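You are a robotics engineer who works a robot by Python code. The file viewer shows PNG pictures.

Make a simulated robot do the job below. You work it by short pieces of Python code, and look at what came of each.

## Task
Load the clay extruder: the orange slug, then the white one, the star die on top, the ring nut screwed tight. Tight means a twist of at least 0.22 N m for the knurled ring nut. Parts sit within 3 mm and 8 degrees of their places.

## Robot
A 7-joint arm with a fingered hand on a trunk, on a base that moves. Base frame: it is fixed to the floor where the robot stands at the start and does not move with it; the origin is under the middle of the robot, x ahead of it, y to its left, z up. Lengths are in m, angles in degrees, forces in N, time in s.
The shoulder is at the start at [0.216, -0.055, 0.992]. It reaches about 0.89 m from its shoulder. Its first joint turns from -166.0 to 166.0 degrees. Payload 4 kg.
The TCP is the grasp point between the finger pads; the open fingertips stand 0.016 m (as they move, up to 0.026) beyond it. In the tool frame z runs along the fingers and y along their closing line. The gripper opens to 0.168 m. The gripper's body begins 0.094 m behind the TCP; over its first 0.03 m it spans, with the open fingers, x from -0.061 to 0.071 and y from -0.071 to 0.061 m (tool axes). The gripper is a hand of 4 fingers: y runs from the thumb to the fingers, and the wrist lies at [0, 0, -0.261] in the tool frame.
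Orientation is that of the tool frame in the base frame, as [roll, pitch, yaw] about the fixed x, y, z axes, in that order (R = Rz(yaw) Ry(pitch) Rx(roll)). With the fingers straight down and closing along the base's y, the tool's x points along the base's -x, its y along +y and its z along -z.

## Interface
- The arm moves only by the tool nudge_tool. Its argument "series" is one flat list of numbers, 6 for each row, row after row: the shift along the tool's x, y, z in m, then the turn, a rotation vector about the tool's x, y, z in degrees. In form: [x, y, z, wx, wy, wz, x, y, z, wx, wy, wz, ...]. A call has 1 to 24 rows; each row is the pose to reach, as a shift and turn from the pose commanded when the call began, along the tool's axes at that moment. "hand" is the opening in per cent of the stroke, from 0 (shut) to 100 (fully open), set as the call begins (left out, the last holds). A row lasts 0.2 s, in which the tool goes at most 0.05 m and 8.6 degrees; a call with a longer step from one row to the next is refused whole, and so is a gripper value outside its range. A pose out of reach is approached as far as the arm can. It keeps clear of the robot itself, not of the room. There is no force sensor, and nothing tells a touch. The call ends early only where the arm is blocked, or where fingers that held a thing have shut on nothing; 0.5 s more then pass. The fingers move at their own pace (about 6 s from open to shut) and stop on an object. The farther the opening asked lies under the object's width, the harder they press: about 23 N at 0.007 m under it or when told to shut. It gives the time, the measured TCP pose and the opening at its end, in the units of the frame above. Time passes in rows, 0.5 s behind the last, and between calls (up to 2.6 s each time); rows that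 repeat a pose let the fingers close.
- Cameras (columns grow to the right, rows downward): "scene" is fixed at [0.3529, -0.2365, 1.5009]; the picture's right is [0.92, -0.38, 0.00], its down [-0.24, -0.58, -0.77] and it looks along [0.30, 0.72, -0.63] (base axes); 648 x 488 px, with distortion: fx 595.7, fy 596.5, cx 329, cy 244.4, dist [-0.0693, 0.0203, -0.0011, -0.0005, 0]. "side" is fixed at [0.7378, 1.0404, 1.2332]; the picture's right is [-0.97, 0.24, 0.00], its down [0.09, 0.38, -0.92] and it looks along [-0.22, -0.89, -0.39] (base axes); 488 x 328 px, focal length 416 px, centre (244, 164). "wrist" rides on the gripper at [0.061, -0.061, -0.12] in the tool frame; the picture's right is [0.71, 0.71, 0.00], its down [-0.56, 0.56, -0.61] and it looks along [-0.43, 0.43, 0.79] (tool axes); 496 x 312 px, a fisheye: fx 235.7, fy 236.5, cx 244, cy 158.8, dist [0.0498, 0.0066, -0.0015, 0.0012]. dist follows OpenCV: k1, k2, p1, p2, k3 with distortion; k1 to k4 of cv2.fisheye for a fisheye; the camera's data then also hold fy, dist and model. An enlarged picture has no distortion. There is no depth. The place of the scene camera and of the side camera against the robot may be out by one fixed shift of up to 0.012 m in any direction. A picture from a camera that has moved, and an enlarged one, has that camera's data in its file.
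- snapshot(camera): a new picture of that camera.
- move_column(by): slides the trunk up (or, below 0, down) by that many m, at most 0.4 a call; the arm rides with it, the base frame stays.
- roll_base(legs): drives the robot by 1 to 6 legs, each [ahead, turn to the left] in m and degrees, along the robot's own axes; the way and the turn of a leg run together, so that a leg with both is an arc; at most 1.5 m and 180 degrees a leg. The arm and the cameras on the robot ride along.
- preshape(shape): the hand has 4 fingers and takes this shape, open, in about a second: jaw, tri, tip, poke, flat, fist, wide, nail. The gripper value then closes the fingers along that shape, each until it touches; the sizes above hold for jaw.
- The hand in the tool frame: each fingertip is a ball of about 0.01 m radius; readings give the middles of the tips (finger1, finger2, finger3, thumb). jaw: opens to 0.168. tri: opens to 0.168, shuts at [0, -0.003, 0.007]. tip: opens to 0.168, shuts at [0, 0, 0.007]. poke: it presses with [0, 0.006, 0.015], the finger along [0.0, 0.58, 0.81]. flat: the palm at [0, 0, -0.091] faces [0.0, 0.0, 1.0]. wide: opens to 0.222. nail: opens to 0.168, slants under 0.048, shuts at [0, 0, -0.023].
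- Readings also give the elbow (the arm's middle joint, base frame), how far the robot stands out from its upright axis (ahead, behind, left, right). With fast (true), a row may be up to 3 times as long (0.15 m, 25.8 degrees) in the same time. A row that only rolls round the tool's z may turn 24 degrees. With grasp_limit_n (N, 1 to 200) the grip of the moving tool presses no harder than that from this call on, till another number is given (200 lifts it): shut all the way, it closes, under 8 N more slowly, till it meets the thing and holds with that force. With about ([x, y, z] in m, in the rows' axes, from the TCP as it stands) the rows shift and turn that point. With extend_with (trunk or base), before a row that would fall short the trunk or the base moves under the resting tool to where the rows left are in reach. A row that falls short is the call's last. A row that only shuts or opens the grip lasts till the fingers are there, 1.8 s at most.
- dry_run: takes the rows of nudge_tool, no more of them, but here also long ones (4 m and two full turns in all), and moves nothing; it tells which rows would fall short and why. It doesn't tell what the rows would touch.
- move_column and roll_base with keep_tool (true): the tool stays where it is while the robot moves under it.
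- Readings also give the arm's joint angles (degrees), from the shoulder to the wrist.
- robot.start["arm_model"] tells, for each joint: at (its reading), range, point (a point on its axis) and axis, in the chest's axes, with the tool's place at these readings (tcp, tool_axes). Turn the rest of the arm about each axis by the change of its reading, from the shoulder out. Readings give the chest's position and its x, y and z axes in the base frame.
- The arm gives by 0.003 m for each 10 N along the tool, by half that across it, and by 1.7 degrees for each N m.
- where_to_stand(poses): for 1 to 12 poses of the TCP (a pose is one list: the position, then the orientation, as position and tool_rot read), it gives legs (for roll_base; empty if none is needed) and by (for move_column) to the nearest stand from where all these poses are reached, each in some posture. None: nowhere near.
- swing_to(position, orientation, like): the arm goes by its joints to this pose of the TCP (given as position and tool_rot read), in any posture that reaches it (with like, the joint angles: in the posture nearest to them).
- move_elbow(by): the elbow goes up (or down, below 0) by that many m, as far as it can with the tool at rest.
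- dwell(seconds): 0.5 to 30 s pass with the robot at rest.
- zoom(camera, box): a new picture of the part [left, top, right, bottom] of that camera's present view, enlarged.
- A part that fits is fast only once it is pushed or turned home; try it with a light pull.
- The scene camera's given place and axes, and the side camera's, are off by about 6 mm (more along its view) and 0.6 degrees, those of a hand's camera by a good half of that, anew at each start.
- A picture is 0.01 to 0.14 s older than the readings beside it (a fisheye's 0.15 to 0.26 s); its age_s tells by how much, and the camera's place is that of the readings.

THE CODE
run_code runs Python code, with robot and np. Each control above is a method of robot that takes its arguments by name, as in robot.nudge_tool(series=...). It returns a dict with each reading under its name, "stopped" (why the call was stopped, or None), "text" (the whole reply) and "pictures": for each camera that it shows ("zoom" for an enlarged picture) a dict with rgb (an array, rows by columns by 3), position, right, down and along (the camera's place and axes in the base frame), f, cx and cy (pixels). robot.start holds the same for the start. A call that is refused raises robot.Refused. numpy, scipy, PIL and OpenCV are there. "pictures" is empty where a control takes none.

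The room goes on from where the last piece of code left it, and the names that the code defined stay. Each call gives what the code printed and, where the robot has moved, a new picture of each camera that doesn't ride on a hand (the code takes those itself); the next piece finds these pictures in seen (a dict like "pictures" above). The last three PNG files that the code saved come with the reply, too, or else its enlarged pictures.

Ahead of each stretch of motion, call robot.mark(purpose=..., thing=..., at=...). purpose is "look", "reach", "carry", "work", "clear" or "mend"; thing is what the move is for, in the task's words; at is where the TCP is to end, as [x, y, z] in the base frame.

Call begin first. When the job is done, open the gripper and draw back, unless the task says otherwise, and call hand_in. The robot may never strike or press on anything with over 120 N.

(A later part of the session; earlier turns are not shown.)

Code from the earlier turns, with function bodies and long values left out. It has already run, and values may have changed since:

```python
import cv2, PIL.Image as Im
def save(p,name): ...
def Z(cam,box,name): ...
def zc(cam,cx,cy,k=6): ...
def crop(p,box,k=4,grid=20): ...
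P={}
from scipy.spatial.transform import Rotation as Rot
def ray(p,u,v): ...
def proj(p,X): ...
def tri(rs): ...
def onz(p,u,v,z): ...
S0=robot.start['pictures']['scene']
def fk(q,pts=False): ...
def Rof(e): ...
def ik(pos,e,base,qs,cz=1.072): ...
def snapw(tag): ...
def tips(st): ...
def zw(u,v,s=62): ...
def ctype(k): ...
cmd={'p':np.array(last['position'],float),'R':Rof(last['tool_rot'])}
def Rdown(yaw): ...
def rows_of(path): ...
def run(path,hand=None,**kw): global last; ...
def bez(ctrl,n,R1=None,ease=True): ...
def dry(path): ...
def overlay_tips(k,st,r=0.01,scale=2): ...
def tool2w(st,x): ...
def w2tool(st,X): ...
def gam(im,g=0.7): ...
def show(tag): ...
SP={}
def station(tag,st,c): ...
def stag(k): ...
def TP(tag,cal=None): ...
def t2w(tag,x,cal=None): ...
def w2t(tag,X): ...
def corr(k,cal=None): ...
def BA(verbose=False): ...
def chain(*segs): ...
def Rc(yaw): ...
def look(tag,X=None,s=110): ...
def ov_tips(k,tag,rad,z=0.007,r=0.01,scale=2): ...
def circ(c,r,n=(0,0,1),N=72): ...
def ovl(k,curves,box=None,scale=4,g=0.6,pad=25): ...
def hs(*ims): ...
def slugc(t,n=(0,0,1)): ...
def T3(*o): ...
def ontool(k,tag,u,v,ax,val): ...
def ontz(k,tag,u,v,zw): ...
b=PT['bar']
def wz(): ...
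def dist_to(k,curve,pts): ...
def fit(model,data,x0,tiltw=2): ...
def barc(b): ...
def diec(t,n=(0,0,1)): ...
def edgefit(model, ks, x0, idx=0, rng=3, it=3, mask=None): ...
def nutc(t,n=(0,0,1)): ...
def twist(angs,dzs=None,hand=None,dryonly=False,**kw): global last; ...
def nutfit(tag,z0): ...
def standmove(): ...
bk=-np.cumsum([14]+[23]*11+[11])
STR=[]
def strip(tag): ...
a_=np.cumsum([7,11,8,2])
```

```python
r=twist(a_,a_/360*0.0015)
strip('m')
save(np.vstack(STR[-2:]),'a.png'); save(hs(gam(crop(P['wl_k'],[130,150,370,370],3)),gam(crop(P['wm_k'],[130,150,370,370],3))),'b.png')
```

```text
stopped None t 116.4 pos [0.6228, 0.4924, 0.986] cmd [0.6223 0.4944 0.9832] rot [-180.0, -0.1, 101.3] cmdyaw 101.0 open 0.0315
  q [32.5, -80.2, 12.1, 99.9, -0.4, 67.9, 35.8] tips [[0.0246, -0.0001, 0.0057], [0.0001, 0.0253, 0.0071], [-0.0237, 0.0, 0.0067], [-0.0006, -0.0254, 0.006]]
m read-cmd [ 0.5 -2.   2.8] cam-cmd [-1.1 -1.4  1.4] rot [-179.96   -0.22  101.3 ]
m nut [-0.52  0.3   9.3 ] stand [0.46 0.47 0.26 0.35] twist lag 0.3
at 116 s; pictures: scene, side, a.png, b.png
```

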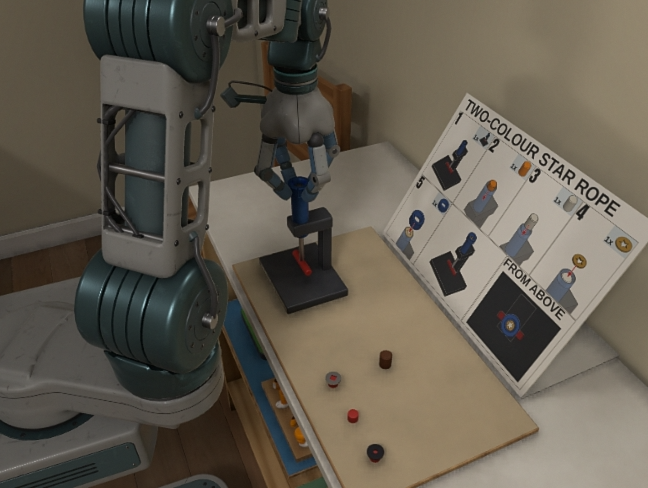

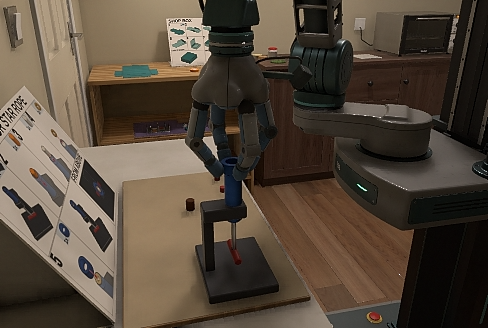

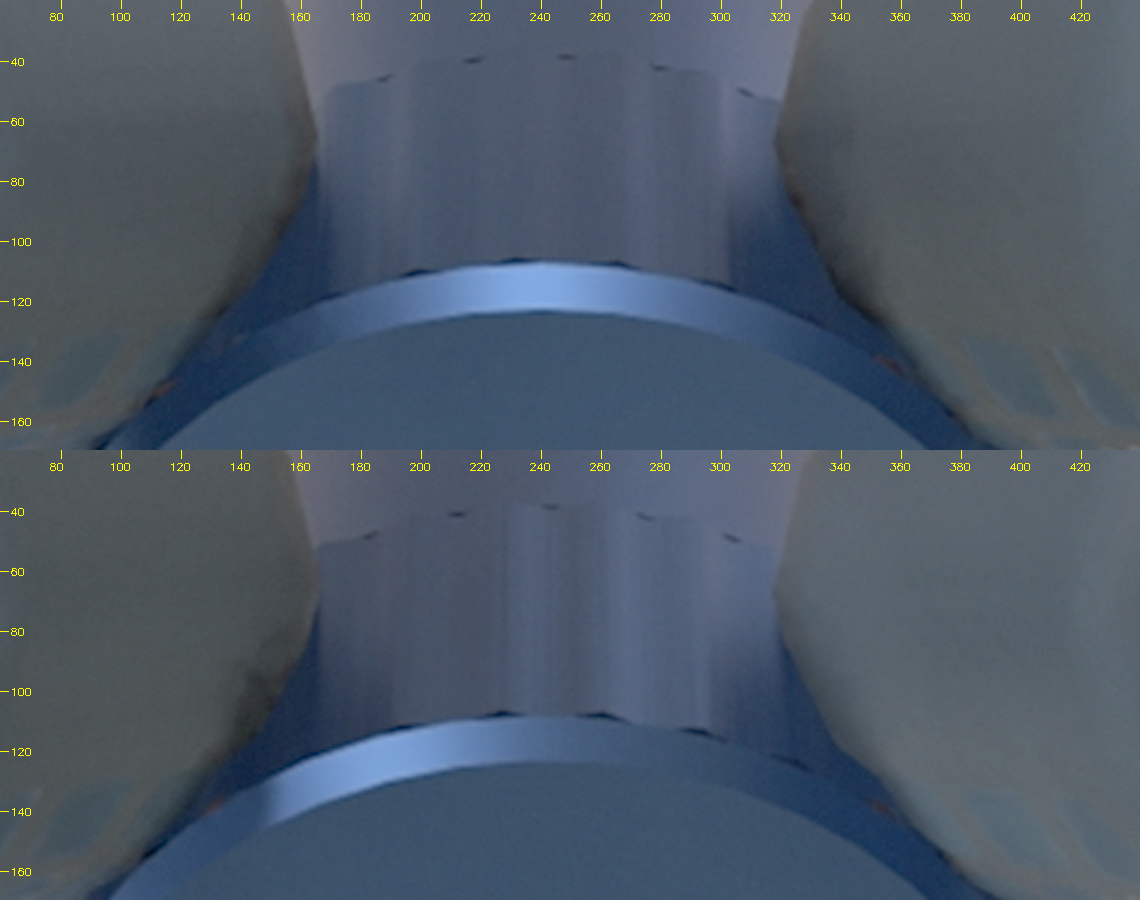

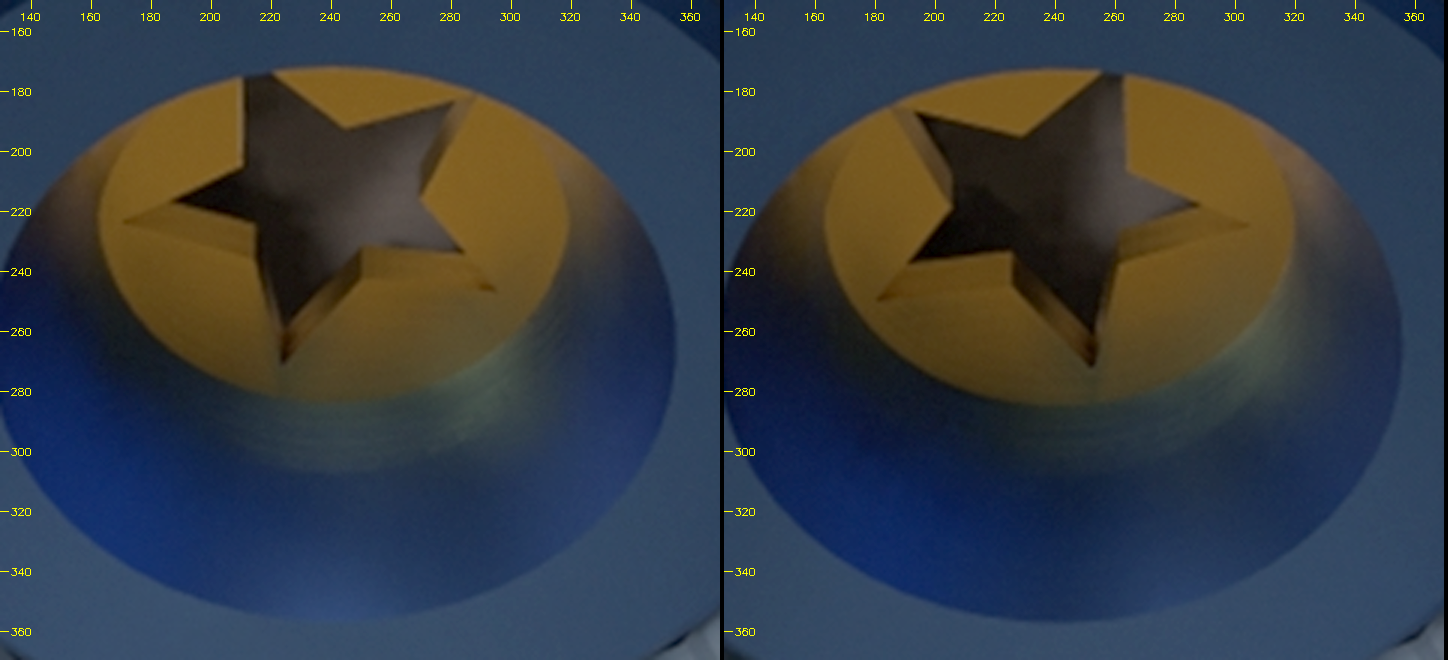

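```python
a2=np.cumsum([3,3,3]); r=twist(a2,a2*0)
strip('n')
save(np.vstack(STR[-2:]),'a.png')
```

```text
stopped None t 117.3 pos [0.6225, 0.4927, 0.9858] cmd [0.6223 0.4944 0.9832] rot [179.8, 0.0, 92.5] cmdyaw 92.0 open 0.0314
  q [31.9, -79.9, 11.9, 100.3, 0.3, 67.8, 44.3] tips [[0.0242, 0.0, 0.0056], [0.0001, 0.0253, 0.0071], [-0.0237, 0.0, 0.0067], [-0.0005, -0.024, 0.0062]]
n read-cmd [ 0.2 -1.7  2.6] cam-cmd [-1.6 -1.3  2.1] rot [179.81   0.03  92.46]
n nut [-0.44  0.33  9.29] stand [0.35 0.49 0.31 0.42] twist lag 0.46
at 117 s; pictures: scene, side, a.png
```

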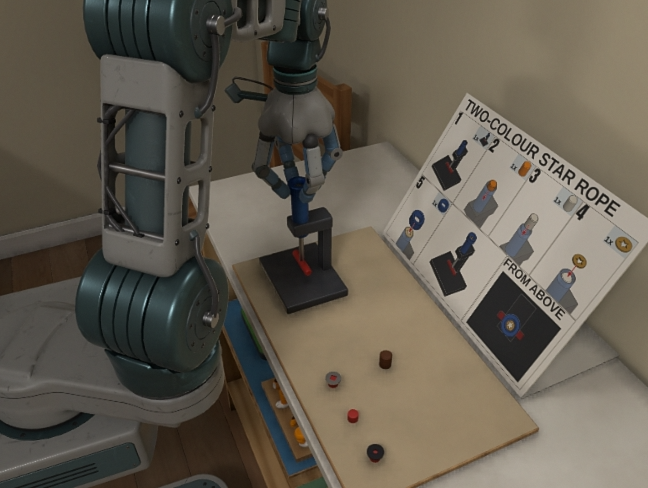

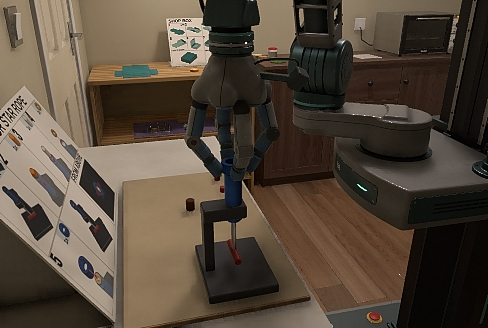

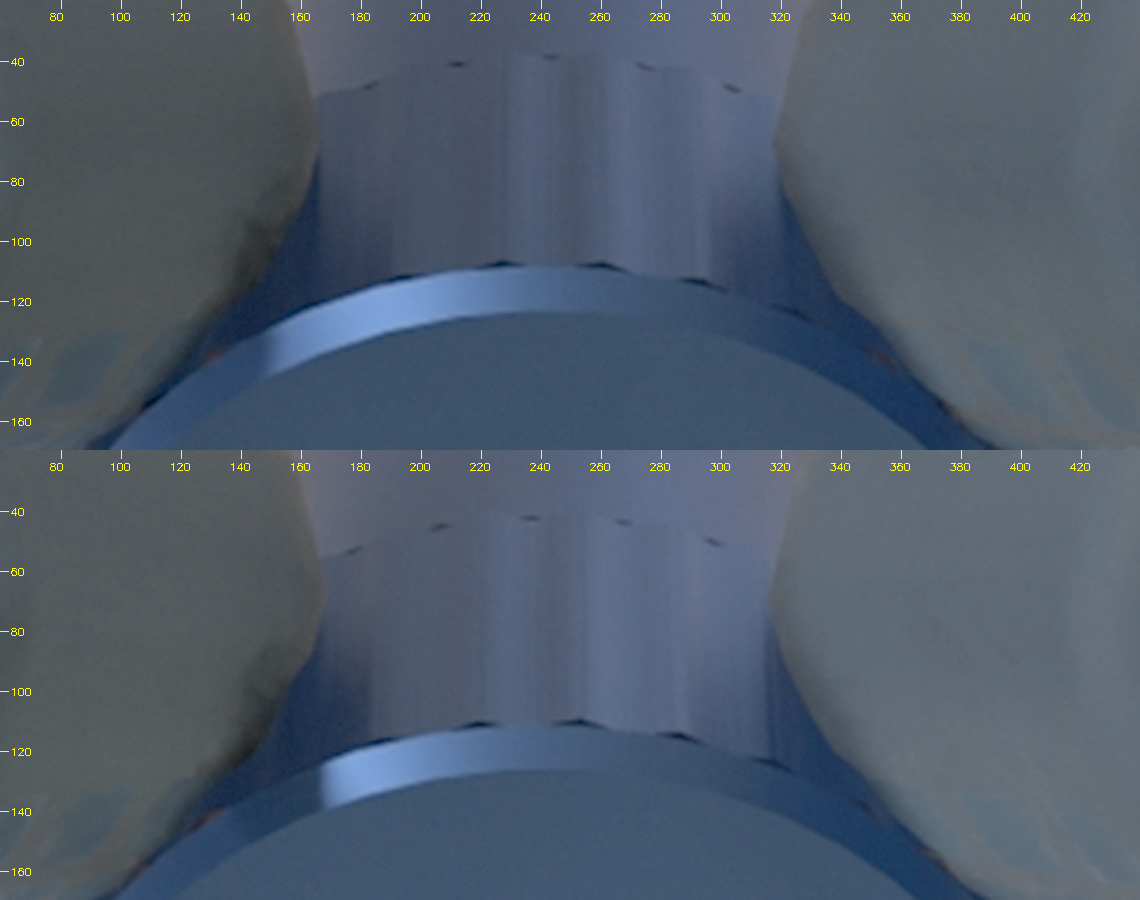

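```python
r=twist(a2,a2/9*0.0005)
last=robot.dwell(seconds=0.5)
strip('o'); print(last['tool_rot'],last['joint angles'])
save(np.vstack(STR[-2:]),'a.png')
```

```text
stopped None t 118.5 pos [0.6225, 0.4927, 0.9856] cmd [0.6223 0.4944 0.9827] rot [-180.0, 0.1, 83.5] cmdyaw 83.0 open 0.0314
  q [35.0, -83.1, 14.0, 97.5, 0.2, 68.7, 53.5] tips [[0.0242, 0.0, 0.0056], [0.0001, 0.0253, 0.0071], [-0.0237, 0.0, 0.0067], [-0.0005, -0.024, 0.0062]]
o read-cmd [-0.  -1.8  2.9] cam-cmd [-2.4  0.1  2.3] rot [179.89  -0.05  83.46]
o nut [-0.56  0.31  9.28] stand [0.35 0.56 0.55 0.55] twist lag 0.46
[179.9, 0.0, 83.4] [35.0, -83.3, 13.8, 97.7, 0.3, 68.5, 53.5]
at 119 s; pictures: scene, side, a.png
```

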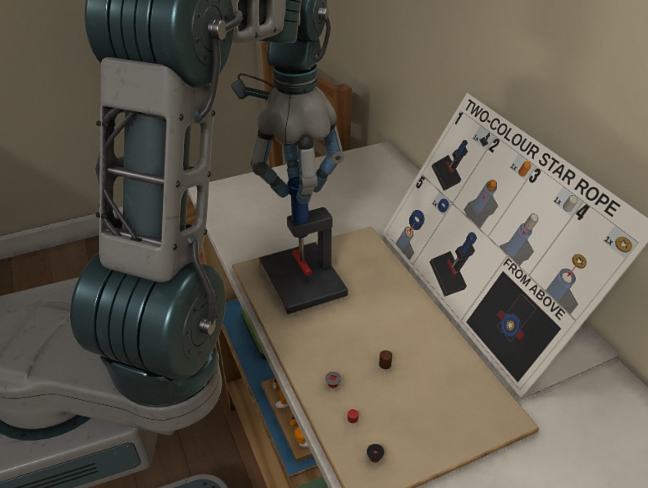

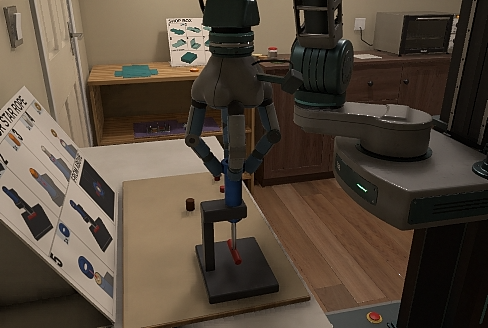

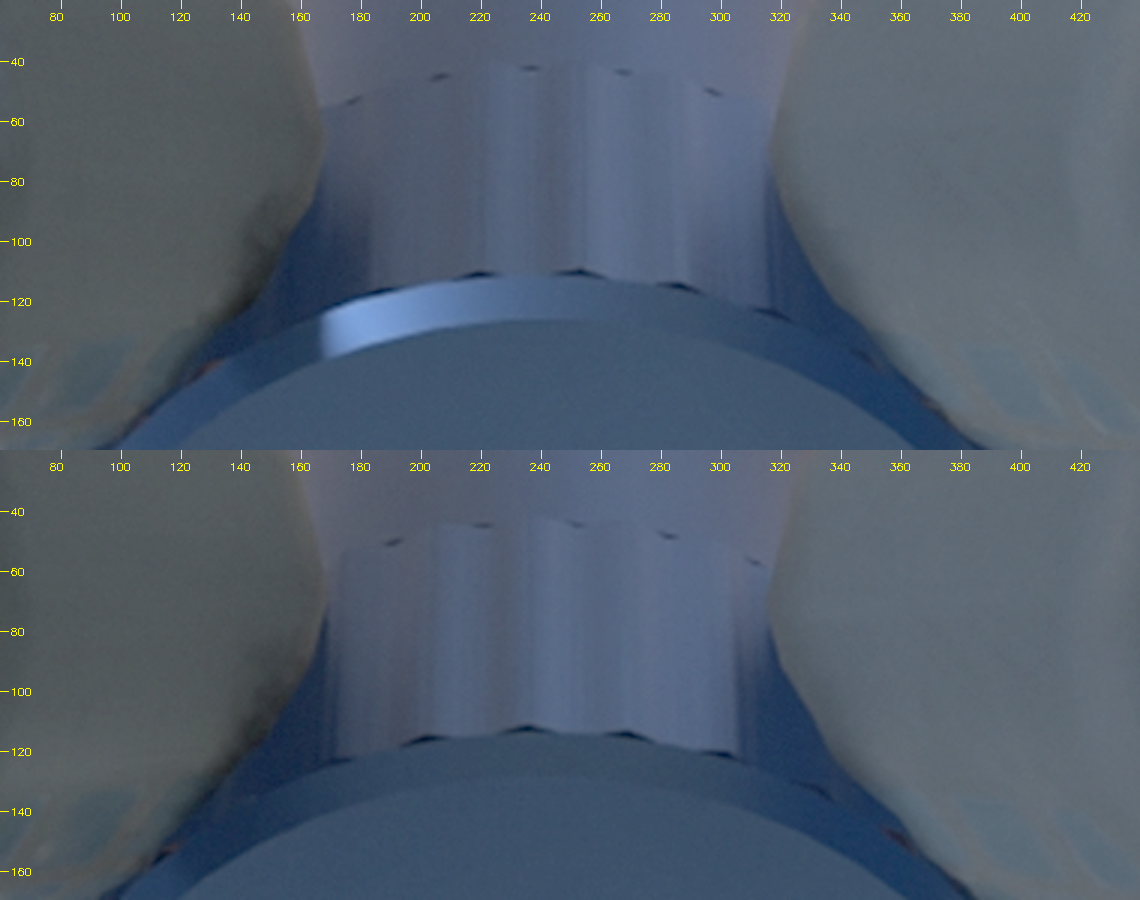

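```python
a3=np.cumsum([0,0.5,3,3,3,1.5]); r=twist(a3,a3*0,hand=0,grasp_limit_n=20)
strip('p')
save(np.vstack(STR[-2:]),'a.png')
```

```text
stopped None t 120.6 pos [0.6214, 0.4933, 0.9864] cmd [0.6223 0.4944 0.9827] rot [-180.0, 0.2, 72.5] cmdyaw 72.0 open 0.0317
  q [34.5, -82.6, 13.7, 97.9, 0.3, 68.6, 64.4] tips [[0.0242, 0.0, 0.0056], [0.0002, 0.0228, 0.0058], [-0.0237, 0.0, 0.0067], [-0.0005, -0.024, 0.0062]]
p read-cmd [-0.9 -1.1  3.7] cam-cmd [-1.7  0.3  2.3] rot [-179.99    0.15   72.57]
p nut [-0.57  0.43  9.31] stand [0.34 0.55 0.7  0.81] twist lag 0.57
at 121 s; pictures: scene, side, a.png
```

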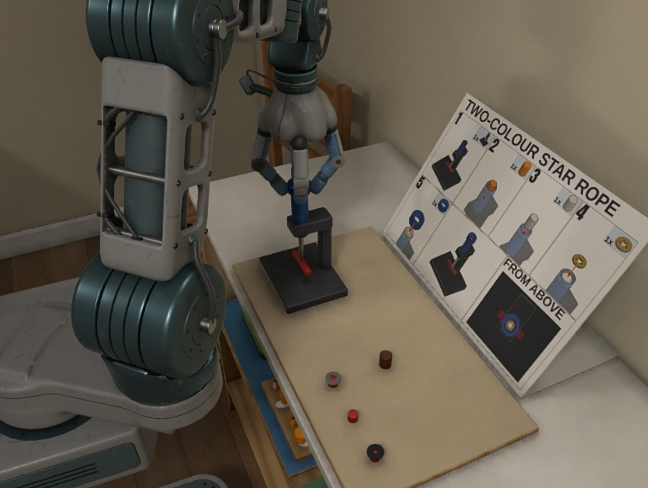

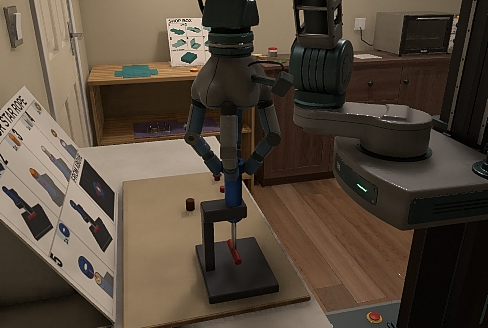

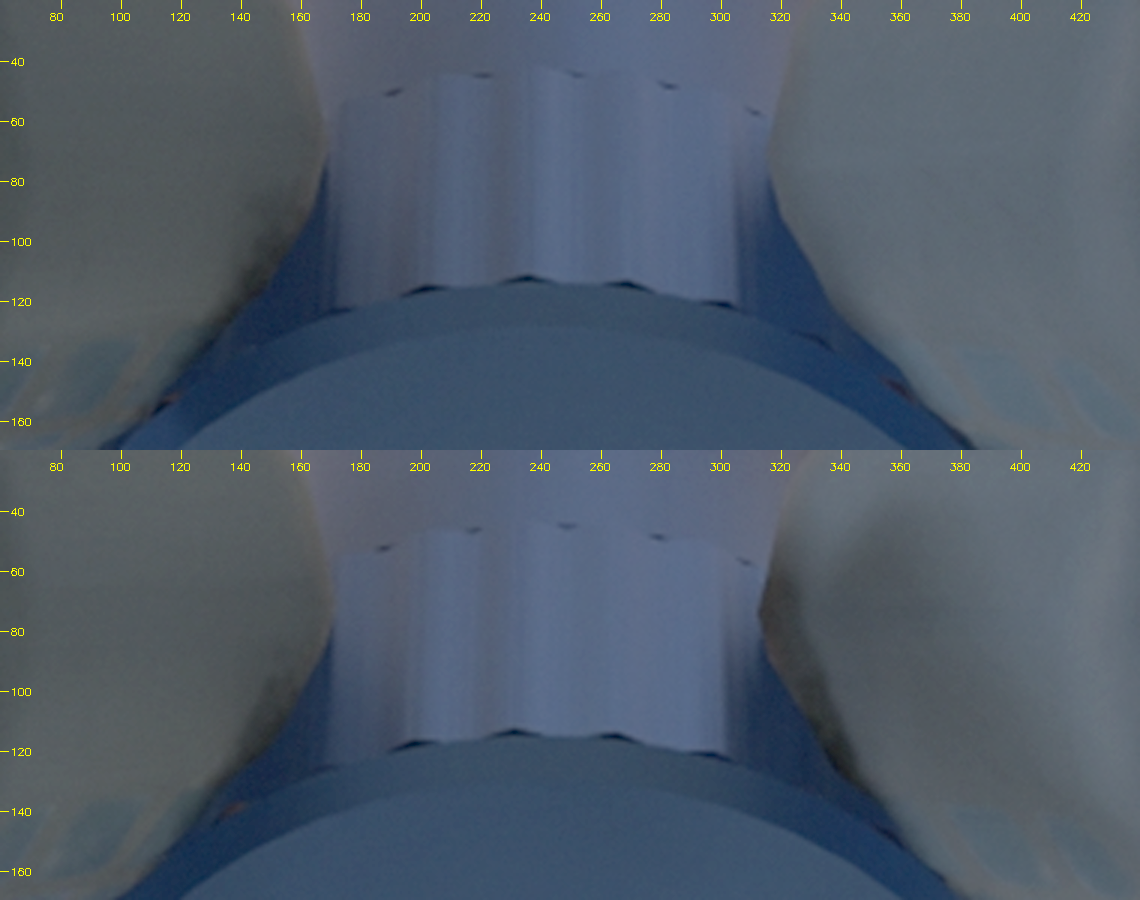

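```python
a4=np.cumsum([2.5,3,3,1.5]); r=twist(a4,a4*0)
strip('q')
save(np.vstack(STR[-2:]),'a.png')
```

```text
stopped None t 121.9 pos [0.6214, 0.4932, 0.9863] cmd [0.6223 0.4944 0.9827] rot [179.8, 0.2, 63.0] cmdyaw 62.0 open 0.032
  q [34.0, -82.3, 13.3, 98.4, 0.6, 68.4, 73.9] tips [[0.0242, 0.0, 0.0056], [0.0002, 0.0228, 0.0058], [-0.0237, 0.0, 0.0067], [-0.0005, -0.024, 0.0062]]
q read-cmd [-0.9 -1.2  3.6] cam-cmd [-2.2 -1.8  1.4] rot [179.84   0.16  62.96]
q nut [-0.79  0.27  9.23] stand [0.31 0.64 0.84 1.26] twist lag 0.96
at 122 s; pictures: scene, side, a.png
```

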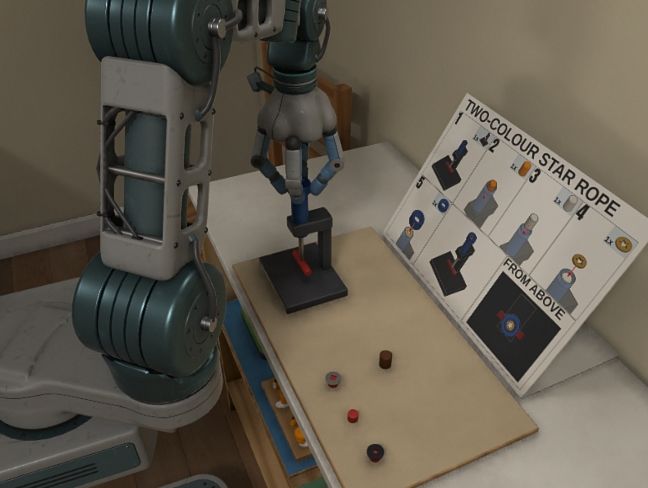

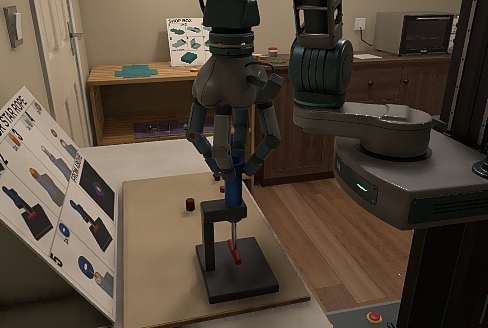

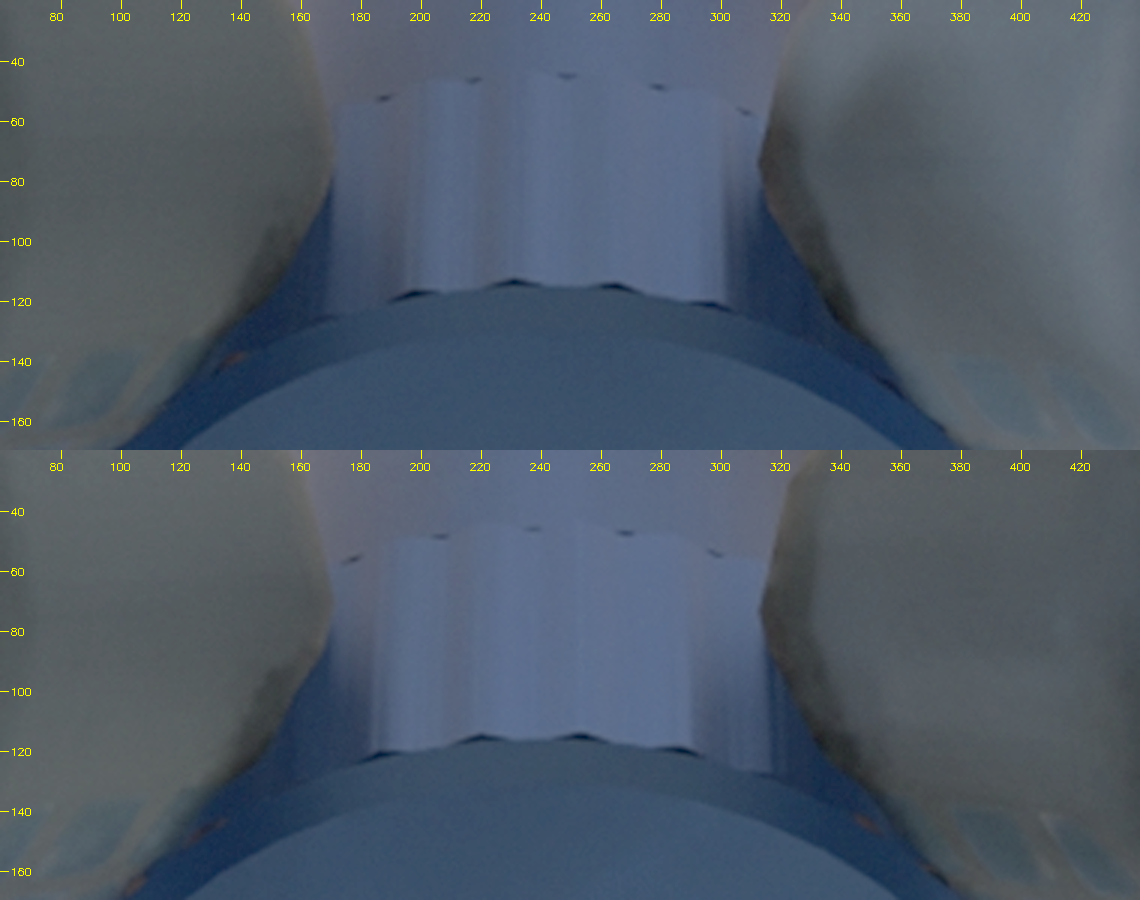

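```python
c=cmd['p'].copy(); end=np.array([0.56,0.49,1.11])
robot.mark(purpose='clear',thing='ring nut',at=list(end))
r=run([(c+[0,0,0.001],cmd['R']),(c+[0,0,0.002],cmd['R'])],hand=45)
r=run(bez([[c[0],c[1],1.07],end],9))
look('r',X=b+[0,0,0.004],s=70)
X=nutfit('r',0.0093); print(((X-b)*1000).round(2),standmove())
fin=robot.zoom(camera='scene',box=[230,160,560,480])['pictures']['zoom']
save(hs(gam(crop(P['scr_z'],[214,150,434,350],3)),gam(crop(P['sdr_z'],[134,70,354,270],3))),'a.png'); save(gam(P['wr_z']['rgb']),'b.png'); save(hs(S0['rgb'],robot.snapshot(camera='scene')['pictures']['scene']['rgb']),'c.png')
```

```text
stopped None t 123.4 pos [0.6206, 0.4952, 0.9861] cmd [0.6223 0.4944 0.9847] rot [179.9, 0.1, 62.1] open 0.0766
  q [34.0, -82.4, 13.1, 98.5, 0.4, 68.5, 75.0] tips [[0.0483, 0.0001, 0.0079], [0.0003, 0.0471, 0.0063], [-0.0469, -0.0001, 0.0074], [-0.0002, -0.0463, 0.0057]] chest [0.1707, 0.317, 1.0717]
stopped None t 125.6 pos [0.5577, 0.4895, 1.1119] cmd [0.56 0.49 1.11] rot [-180.0, 0.0, 62.1] open 0.0766
  q [27.3, -83.7, -2.3, 92.0, 4.8, 90.3, 78.7] tips [[0.0483, 0.0001, 0.0079], [0.0003, 0.0471, 0.0063], [-0.0469, -0.0001, 0.0074], [-0.0002, -0.0463, 0.0057]] chest [0.1706, 0.317, 1.0717]
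r read-cmd [-2.3 -0.5  1.9] cam-cmd [-2.8 -1.1  0.9] rot [-179.98   -0.05   62.08]
[-0.62  0.28  9.44] [ 0.53 20.23  0.62  0.99]
at 126 s; pictures: scene, side, a.png, b.png, c.png
```

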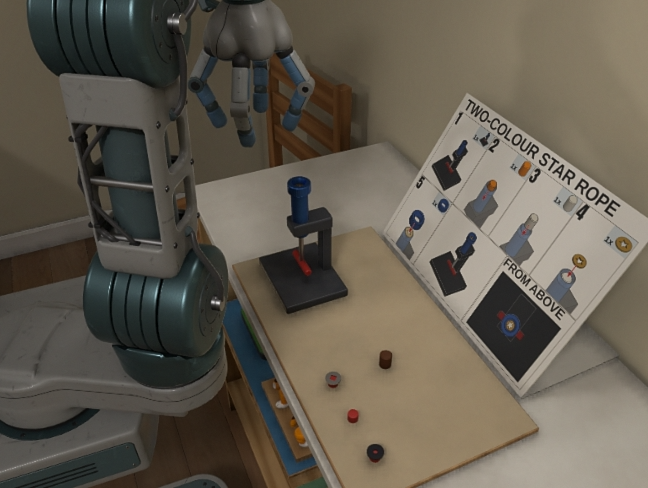

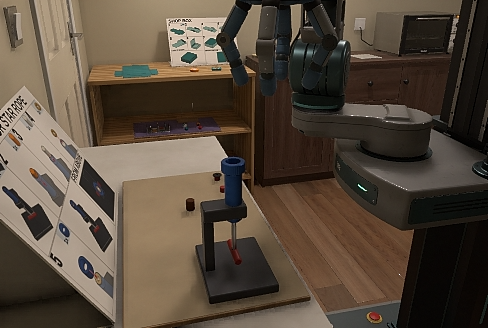

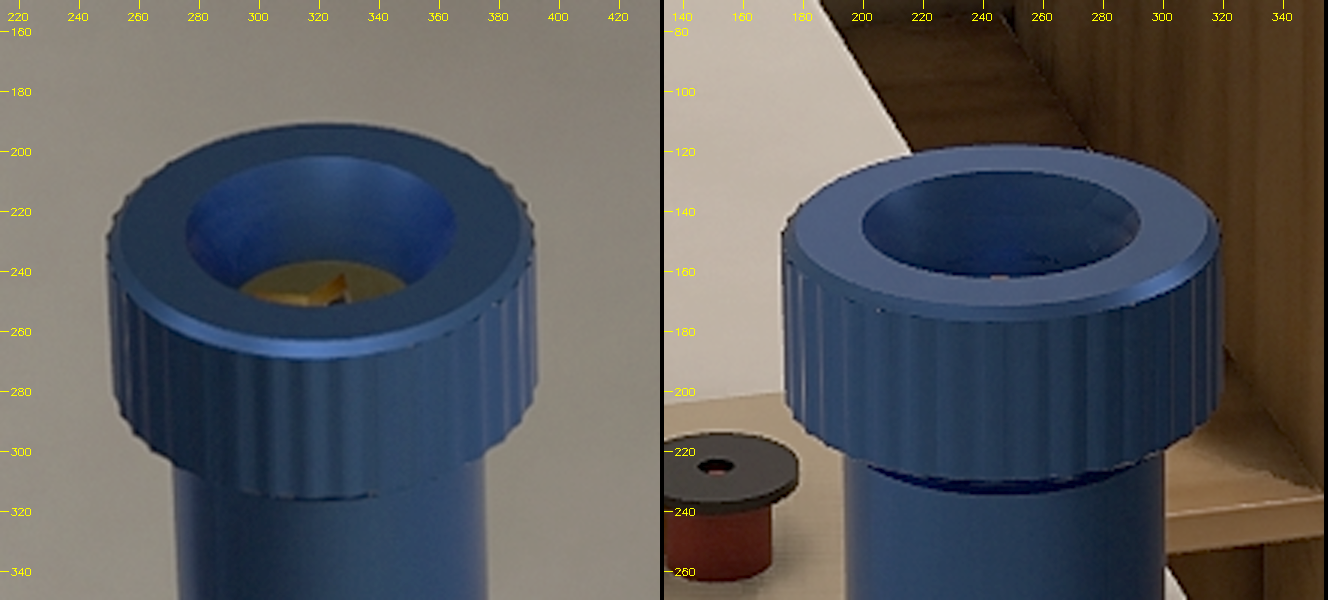

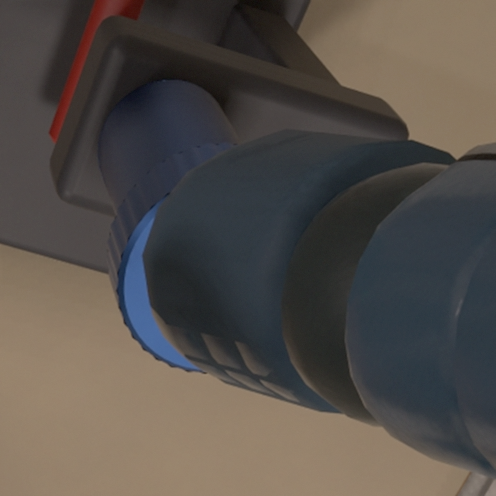

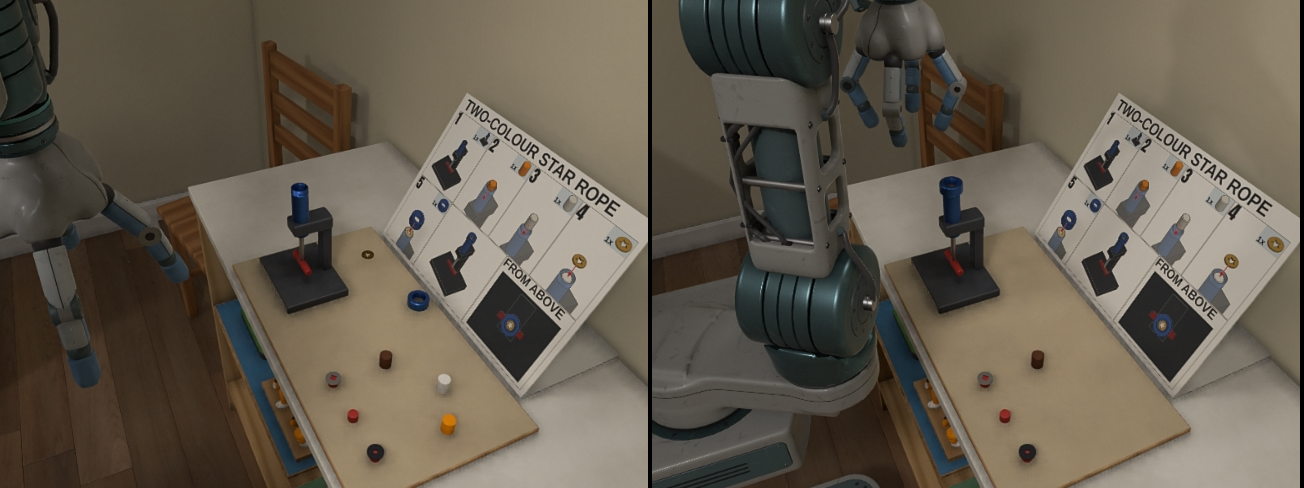

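```python
look('s',X=b+[0,0,0.008],s=70)
for t_,z_ in (('g',0.0113),('l',0.0094),('s',0.0093),('r',0.0093)): print(t_,((nutfit(t_,z_)-b)*1000).round(2))
print([(P['sd%s_z'%t]['cx'],P['sd%s_z'%t]['cy']) for t in 'glmqs'])
save(hs(*[gam(crop(P['sd%s_z'%t],[235,120,330,262],5,10),0.55) for t in 'lqs']),'a.png')
save(hs(*[gam(crop(P['sc%s_z'%t],[310,190,405,340],5,10),0.55) for t in 'lqs']),'b.png')
def shift(k1,k2,box):
    x0,y0,x1,y1=box; f=lambda k:cv2.GaussianBlur(P[k]['rgb'][y0:y1,x0:x1,0].astype(np.float32),(0,0),1)
    W=np.eye(2,3,dtype=np.float32); _,W=cv2.findTransformECC(f(k1),f(k2),W,cv2.MOTION_TRANSLATION); return W[:,2].round(2)
for t in 'ilmoqs': print(t,'bracket shift px',shift('scg_z','sc%s_z'%t,[400,370,540,480]))
save(hs(gam(P['sd_ref']['rgb']),gam(zc('side',240,285)['rgb'])),'c.png')
```

```text
s read-cmd [-2.3 -0.5  1.9] cam-cmd [-2.8 -1.1  0.9] rot [-179.98   -0.05   62.08]
g [-0.07  0.17 11.31]
l [-0.42  0.22  9.39]
s [-0.62  0.3   9.44]
r [-0.62  0.28  9.44]
[(312.3, 176.3), (312.3, 176.3), (312.3, 176.3), (312.3, 176.3), (312.3, 176.3)]
i bracket shift px [-0.28 -0.05]
l bracket shift px [-1.2   0.49]
m bracket shift px [-1.4   0.36]
o bracket shift px [-1.79  0.43]
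q bracket shift px [-2.3   0.79]
s bracket shift px [-1.81  0.4 ]
at 126 s; pictures: a.png, b.png, c.png
```

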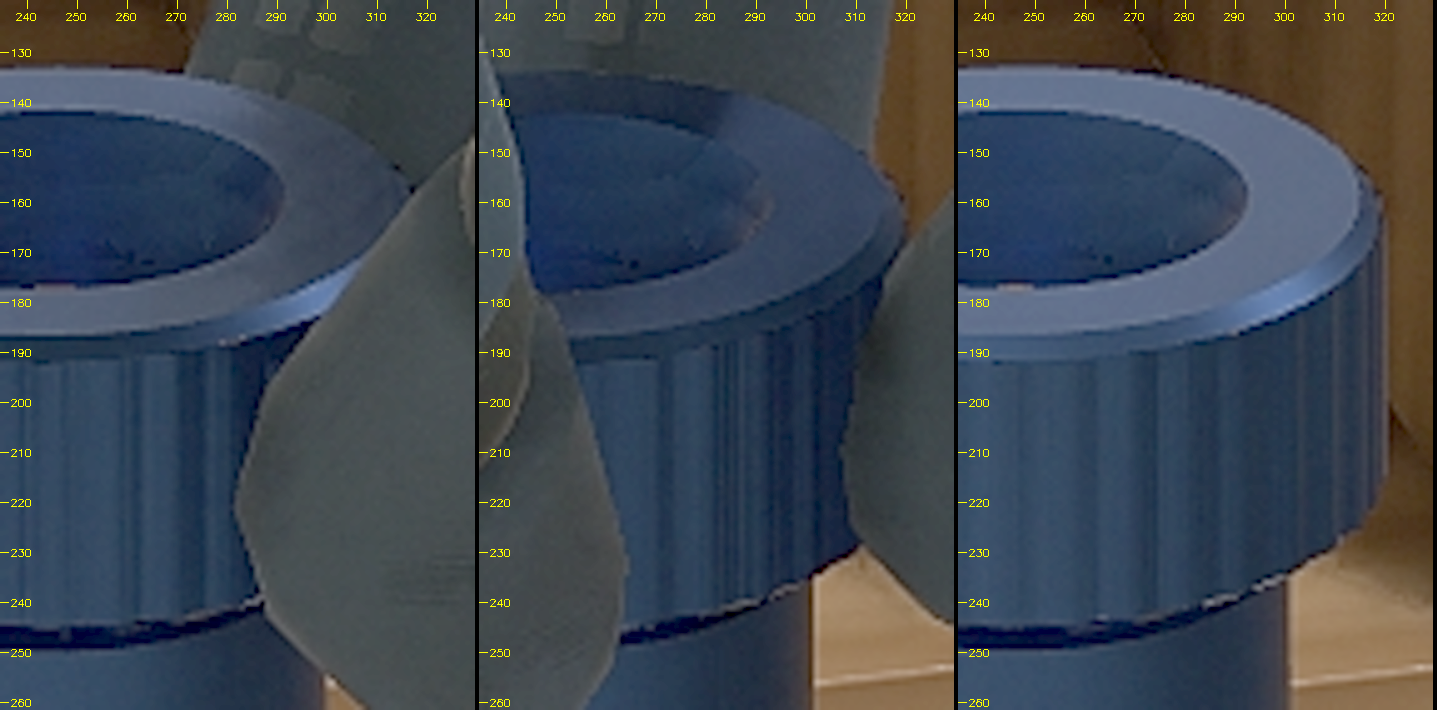

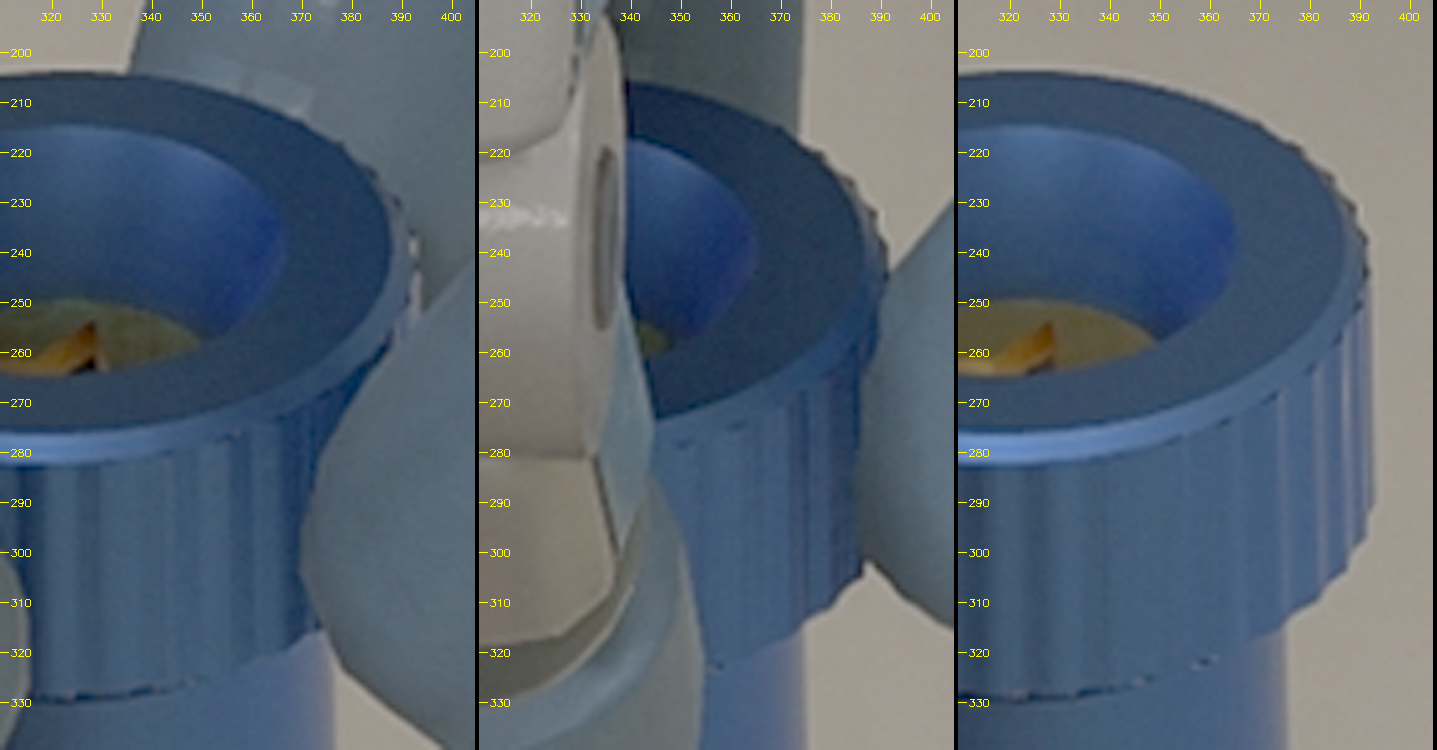

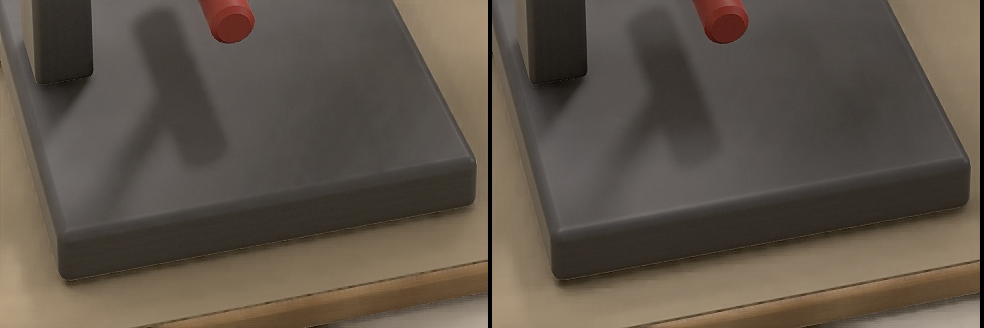

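```python
from scipy.ndimage import map_coordinates,gaussian_filter
import matplotlib; matplotlib.use('Agg'); import matplotlib.pyplot as plt
def cylmap(k,c,r,az,zs,ch=2):
    p=corr(k); A,Zz=np.meshgrid(np.radians(az),zs); X=np.stack([c[0]+r*np.cos(A),c[1]+r*np.sin(A),b[2]+Zz],-1).reshape(-1,3)
    uv=proj(p,X); im=P[k]['rgb'].astype(float); im=im.sum(2) if ch is None else im[...,ch]
    return map_coordinates(im,[uv[:,1],uv[:,0]],order=3).reshape(A.shape)
NF={t:nutfit(t,z) for t,z in (('f',.0126),('g',.0113),('l',.0094),('m',.0093),('q',.0093),('s',.0093))}
fig,ax=plt.subplots(3,1,figsize=(13,12))
zs=np.arange(-0.0115,-0.003,0.00002)
for t in 'fglqs':
    az=np.arange(105,125,.5) 
    pr=cylmap('sd%s_z'%t,NF[t],0.0135,az,zs,None).mean(1); ax[0].plot(zs*1000,pr,label=t)
ax[0].legend(); ax[0].grid()
az=np.arange(60,140,.1)
for t in 'lqs':
    pr=cylmap('sd%s_z'%t,NF[t],0.0182,az,np.arange(-0.004,0.007,0.0003),None).mean(0); ax[1].plot(az,pr,label=t)
az2=np.arange(-120,-40,.1)
for t in 'lqs':
    pr=cylmap('sc%s_z'%t,NF[t],0.0182,az2,np.arange(-0.004,0.007,0.0003),None).mean(0); ax[2].plot(az2,pr,label=t)
ax[1].legend();ax[1].grid();ax[2].grid(); plt.tight_layout(); plt.savefig('a.png',dpi=100)
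```

```text
Traceback (most recent call last):
  File "code83", line 3, in <module>
    import matplotlib; matplotlib.use('Agg'); import matplotlib.pyplot as plt
    ^^^^^^^^^^^^^^^^^
ModuleNotFoundError: No module named 'matplotlib'
at 126 s; pictures: none, as the robot has not moved
```

```python
def cylmap(k,c,r,az,zs,ch=2):
    p=corr(k); A,Zz=np.meshgrid(np.radians(az),zs); X=np.stack([c[0]+r*np.cos(A),c[1]+r*np.sin(A),b[2]+Zz],-1).reshape(-1,3)
    uv=proj(p,X); im=P[k]['rgb'].astype(float); im=im.sum(2) if ch is None else im[...,ch]
    return map_coordinates(im,[uv[:,1],uv[:,0]],order=3).reshape(A.shape)
NF={t:nutfit(t,z) for t,z in (('f',.0126),('g',.0113),('l',.0094),('m',.0093),('q',.0093),('s',.0093))}
COL={'f':(128,128,128),'g':(0,0,0),'l':(0,160,0),'q':(255,0,0),'s':(0,0,255)}
def plot(x,ys,step):
    W,H=1400,380; im=np.full((H,W,3),255,np.uint8); lo_=min(y.min() for y in ys.values());hi_=max(y.max() for y in ys.values())
    for g in np.arange(np.ceil(x[0]/step)*step,x[-1],step):
        X=int((g-x[0])/(x[-1]-x[0])*W); cv2.line(im,(X,0),(X,H),(220,220,220),1); cv2.putText(im,'%g'%g,(X,H-4),0,.4,(0,0,0),1)
    for t,y in ys.items():
        pts=np.stack([(x-x[0])/(x[-1]-x[0])*W,H-20-(y-lo_)/(hi_-lo_)*(H-30)],1); cv2.polylines(im,[(pts*16).astype(np.int32)],False,COL[t],1,cv2.LINE_AA,4)
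    return im
zs=np.arange(-0.0115,-0.003,0.00002); az=np.arange(60,140,.1); az2=np.arange(-120,-40,.1); zz=np.arange(-0.004,0.007,0.0003)
save(np.vstack([plot(zs*1000,{t:cylmap('sd%s_z'%t,NF[t],0.0135,np.arange(100,115,.5),zs,None).mean(1) for t in 'fglqs'},0.5),
plot(az,{t:cylmap('sd%s_z'%t,NF[t],0.0182,az,zz,None).mean(0) for t in 'lqs'},5),
plot(az2,{t:cylmap('sc%s_z'%t,NF[t],0.0182,az2,zz,None).mean(0) for t in 'lqs'},5)]),'a.png')
```

```text
at 126 s; pictures: a.png
```

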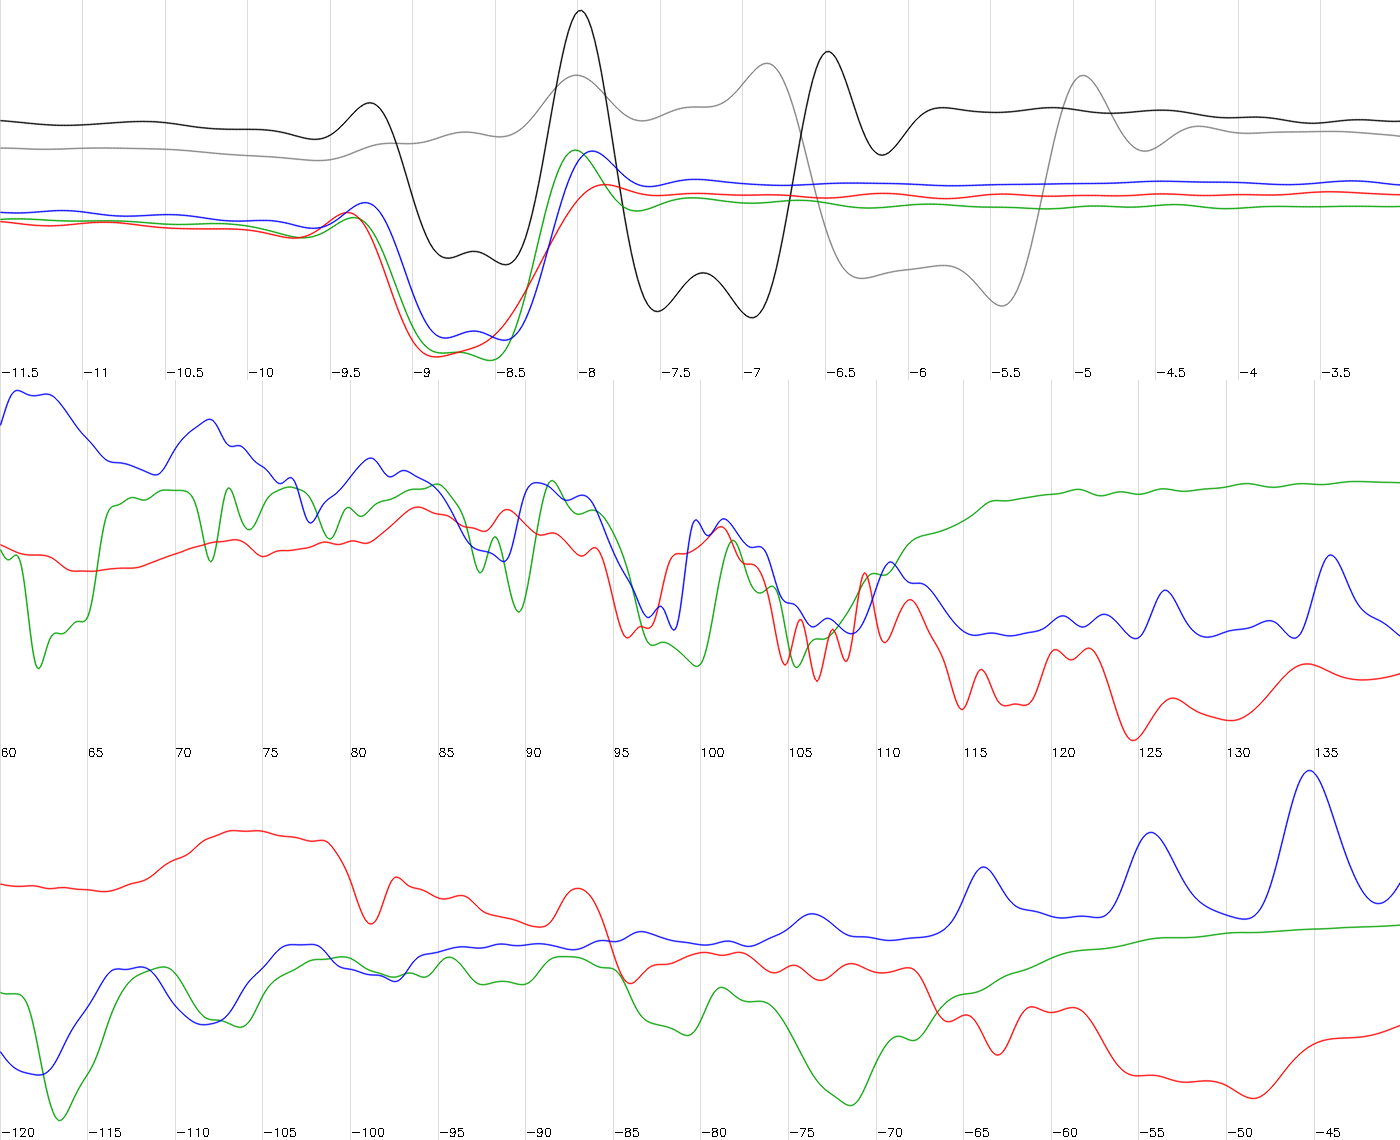

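Request:
hand_in()

```text
Handed in.
```

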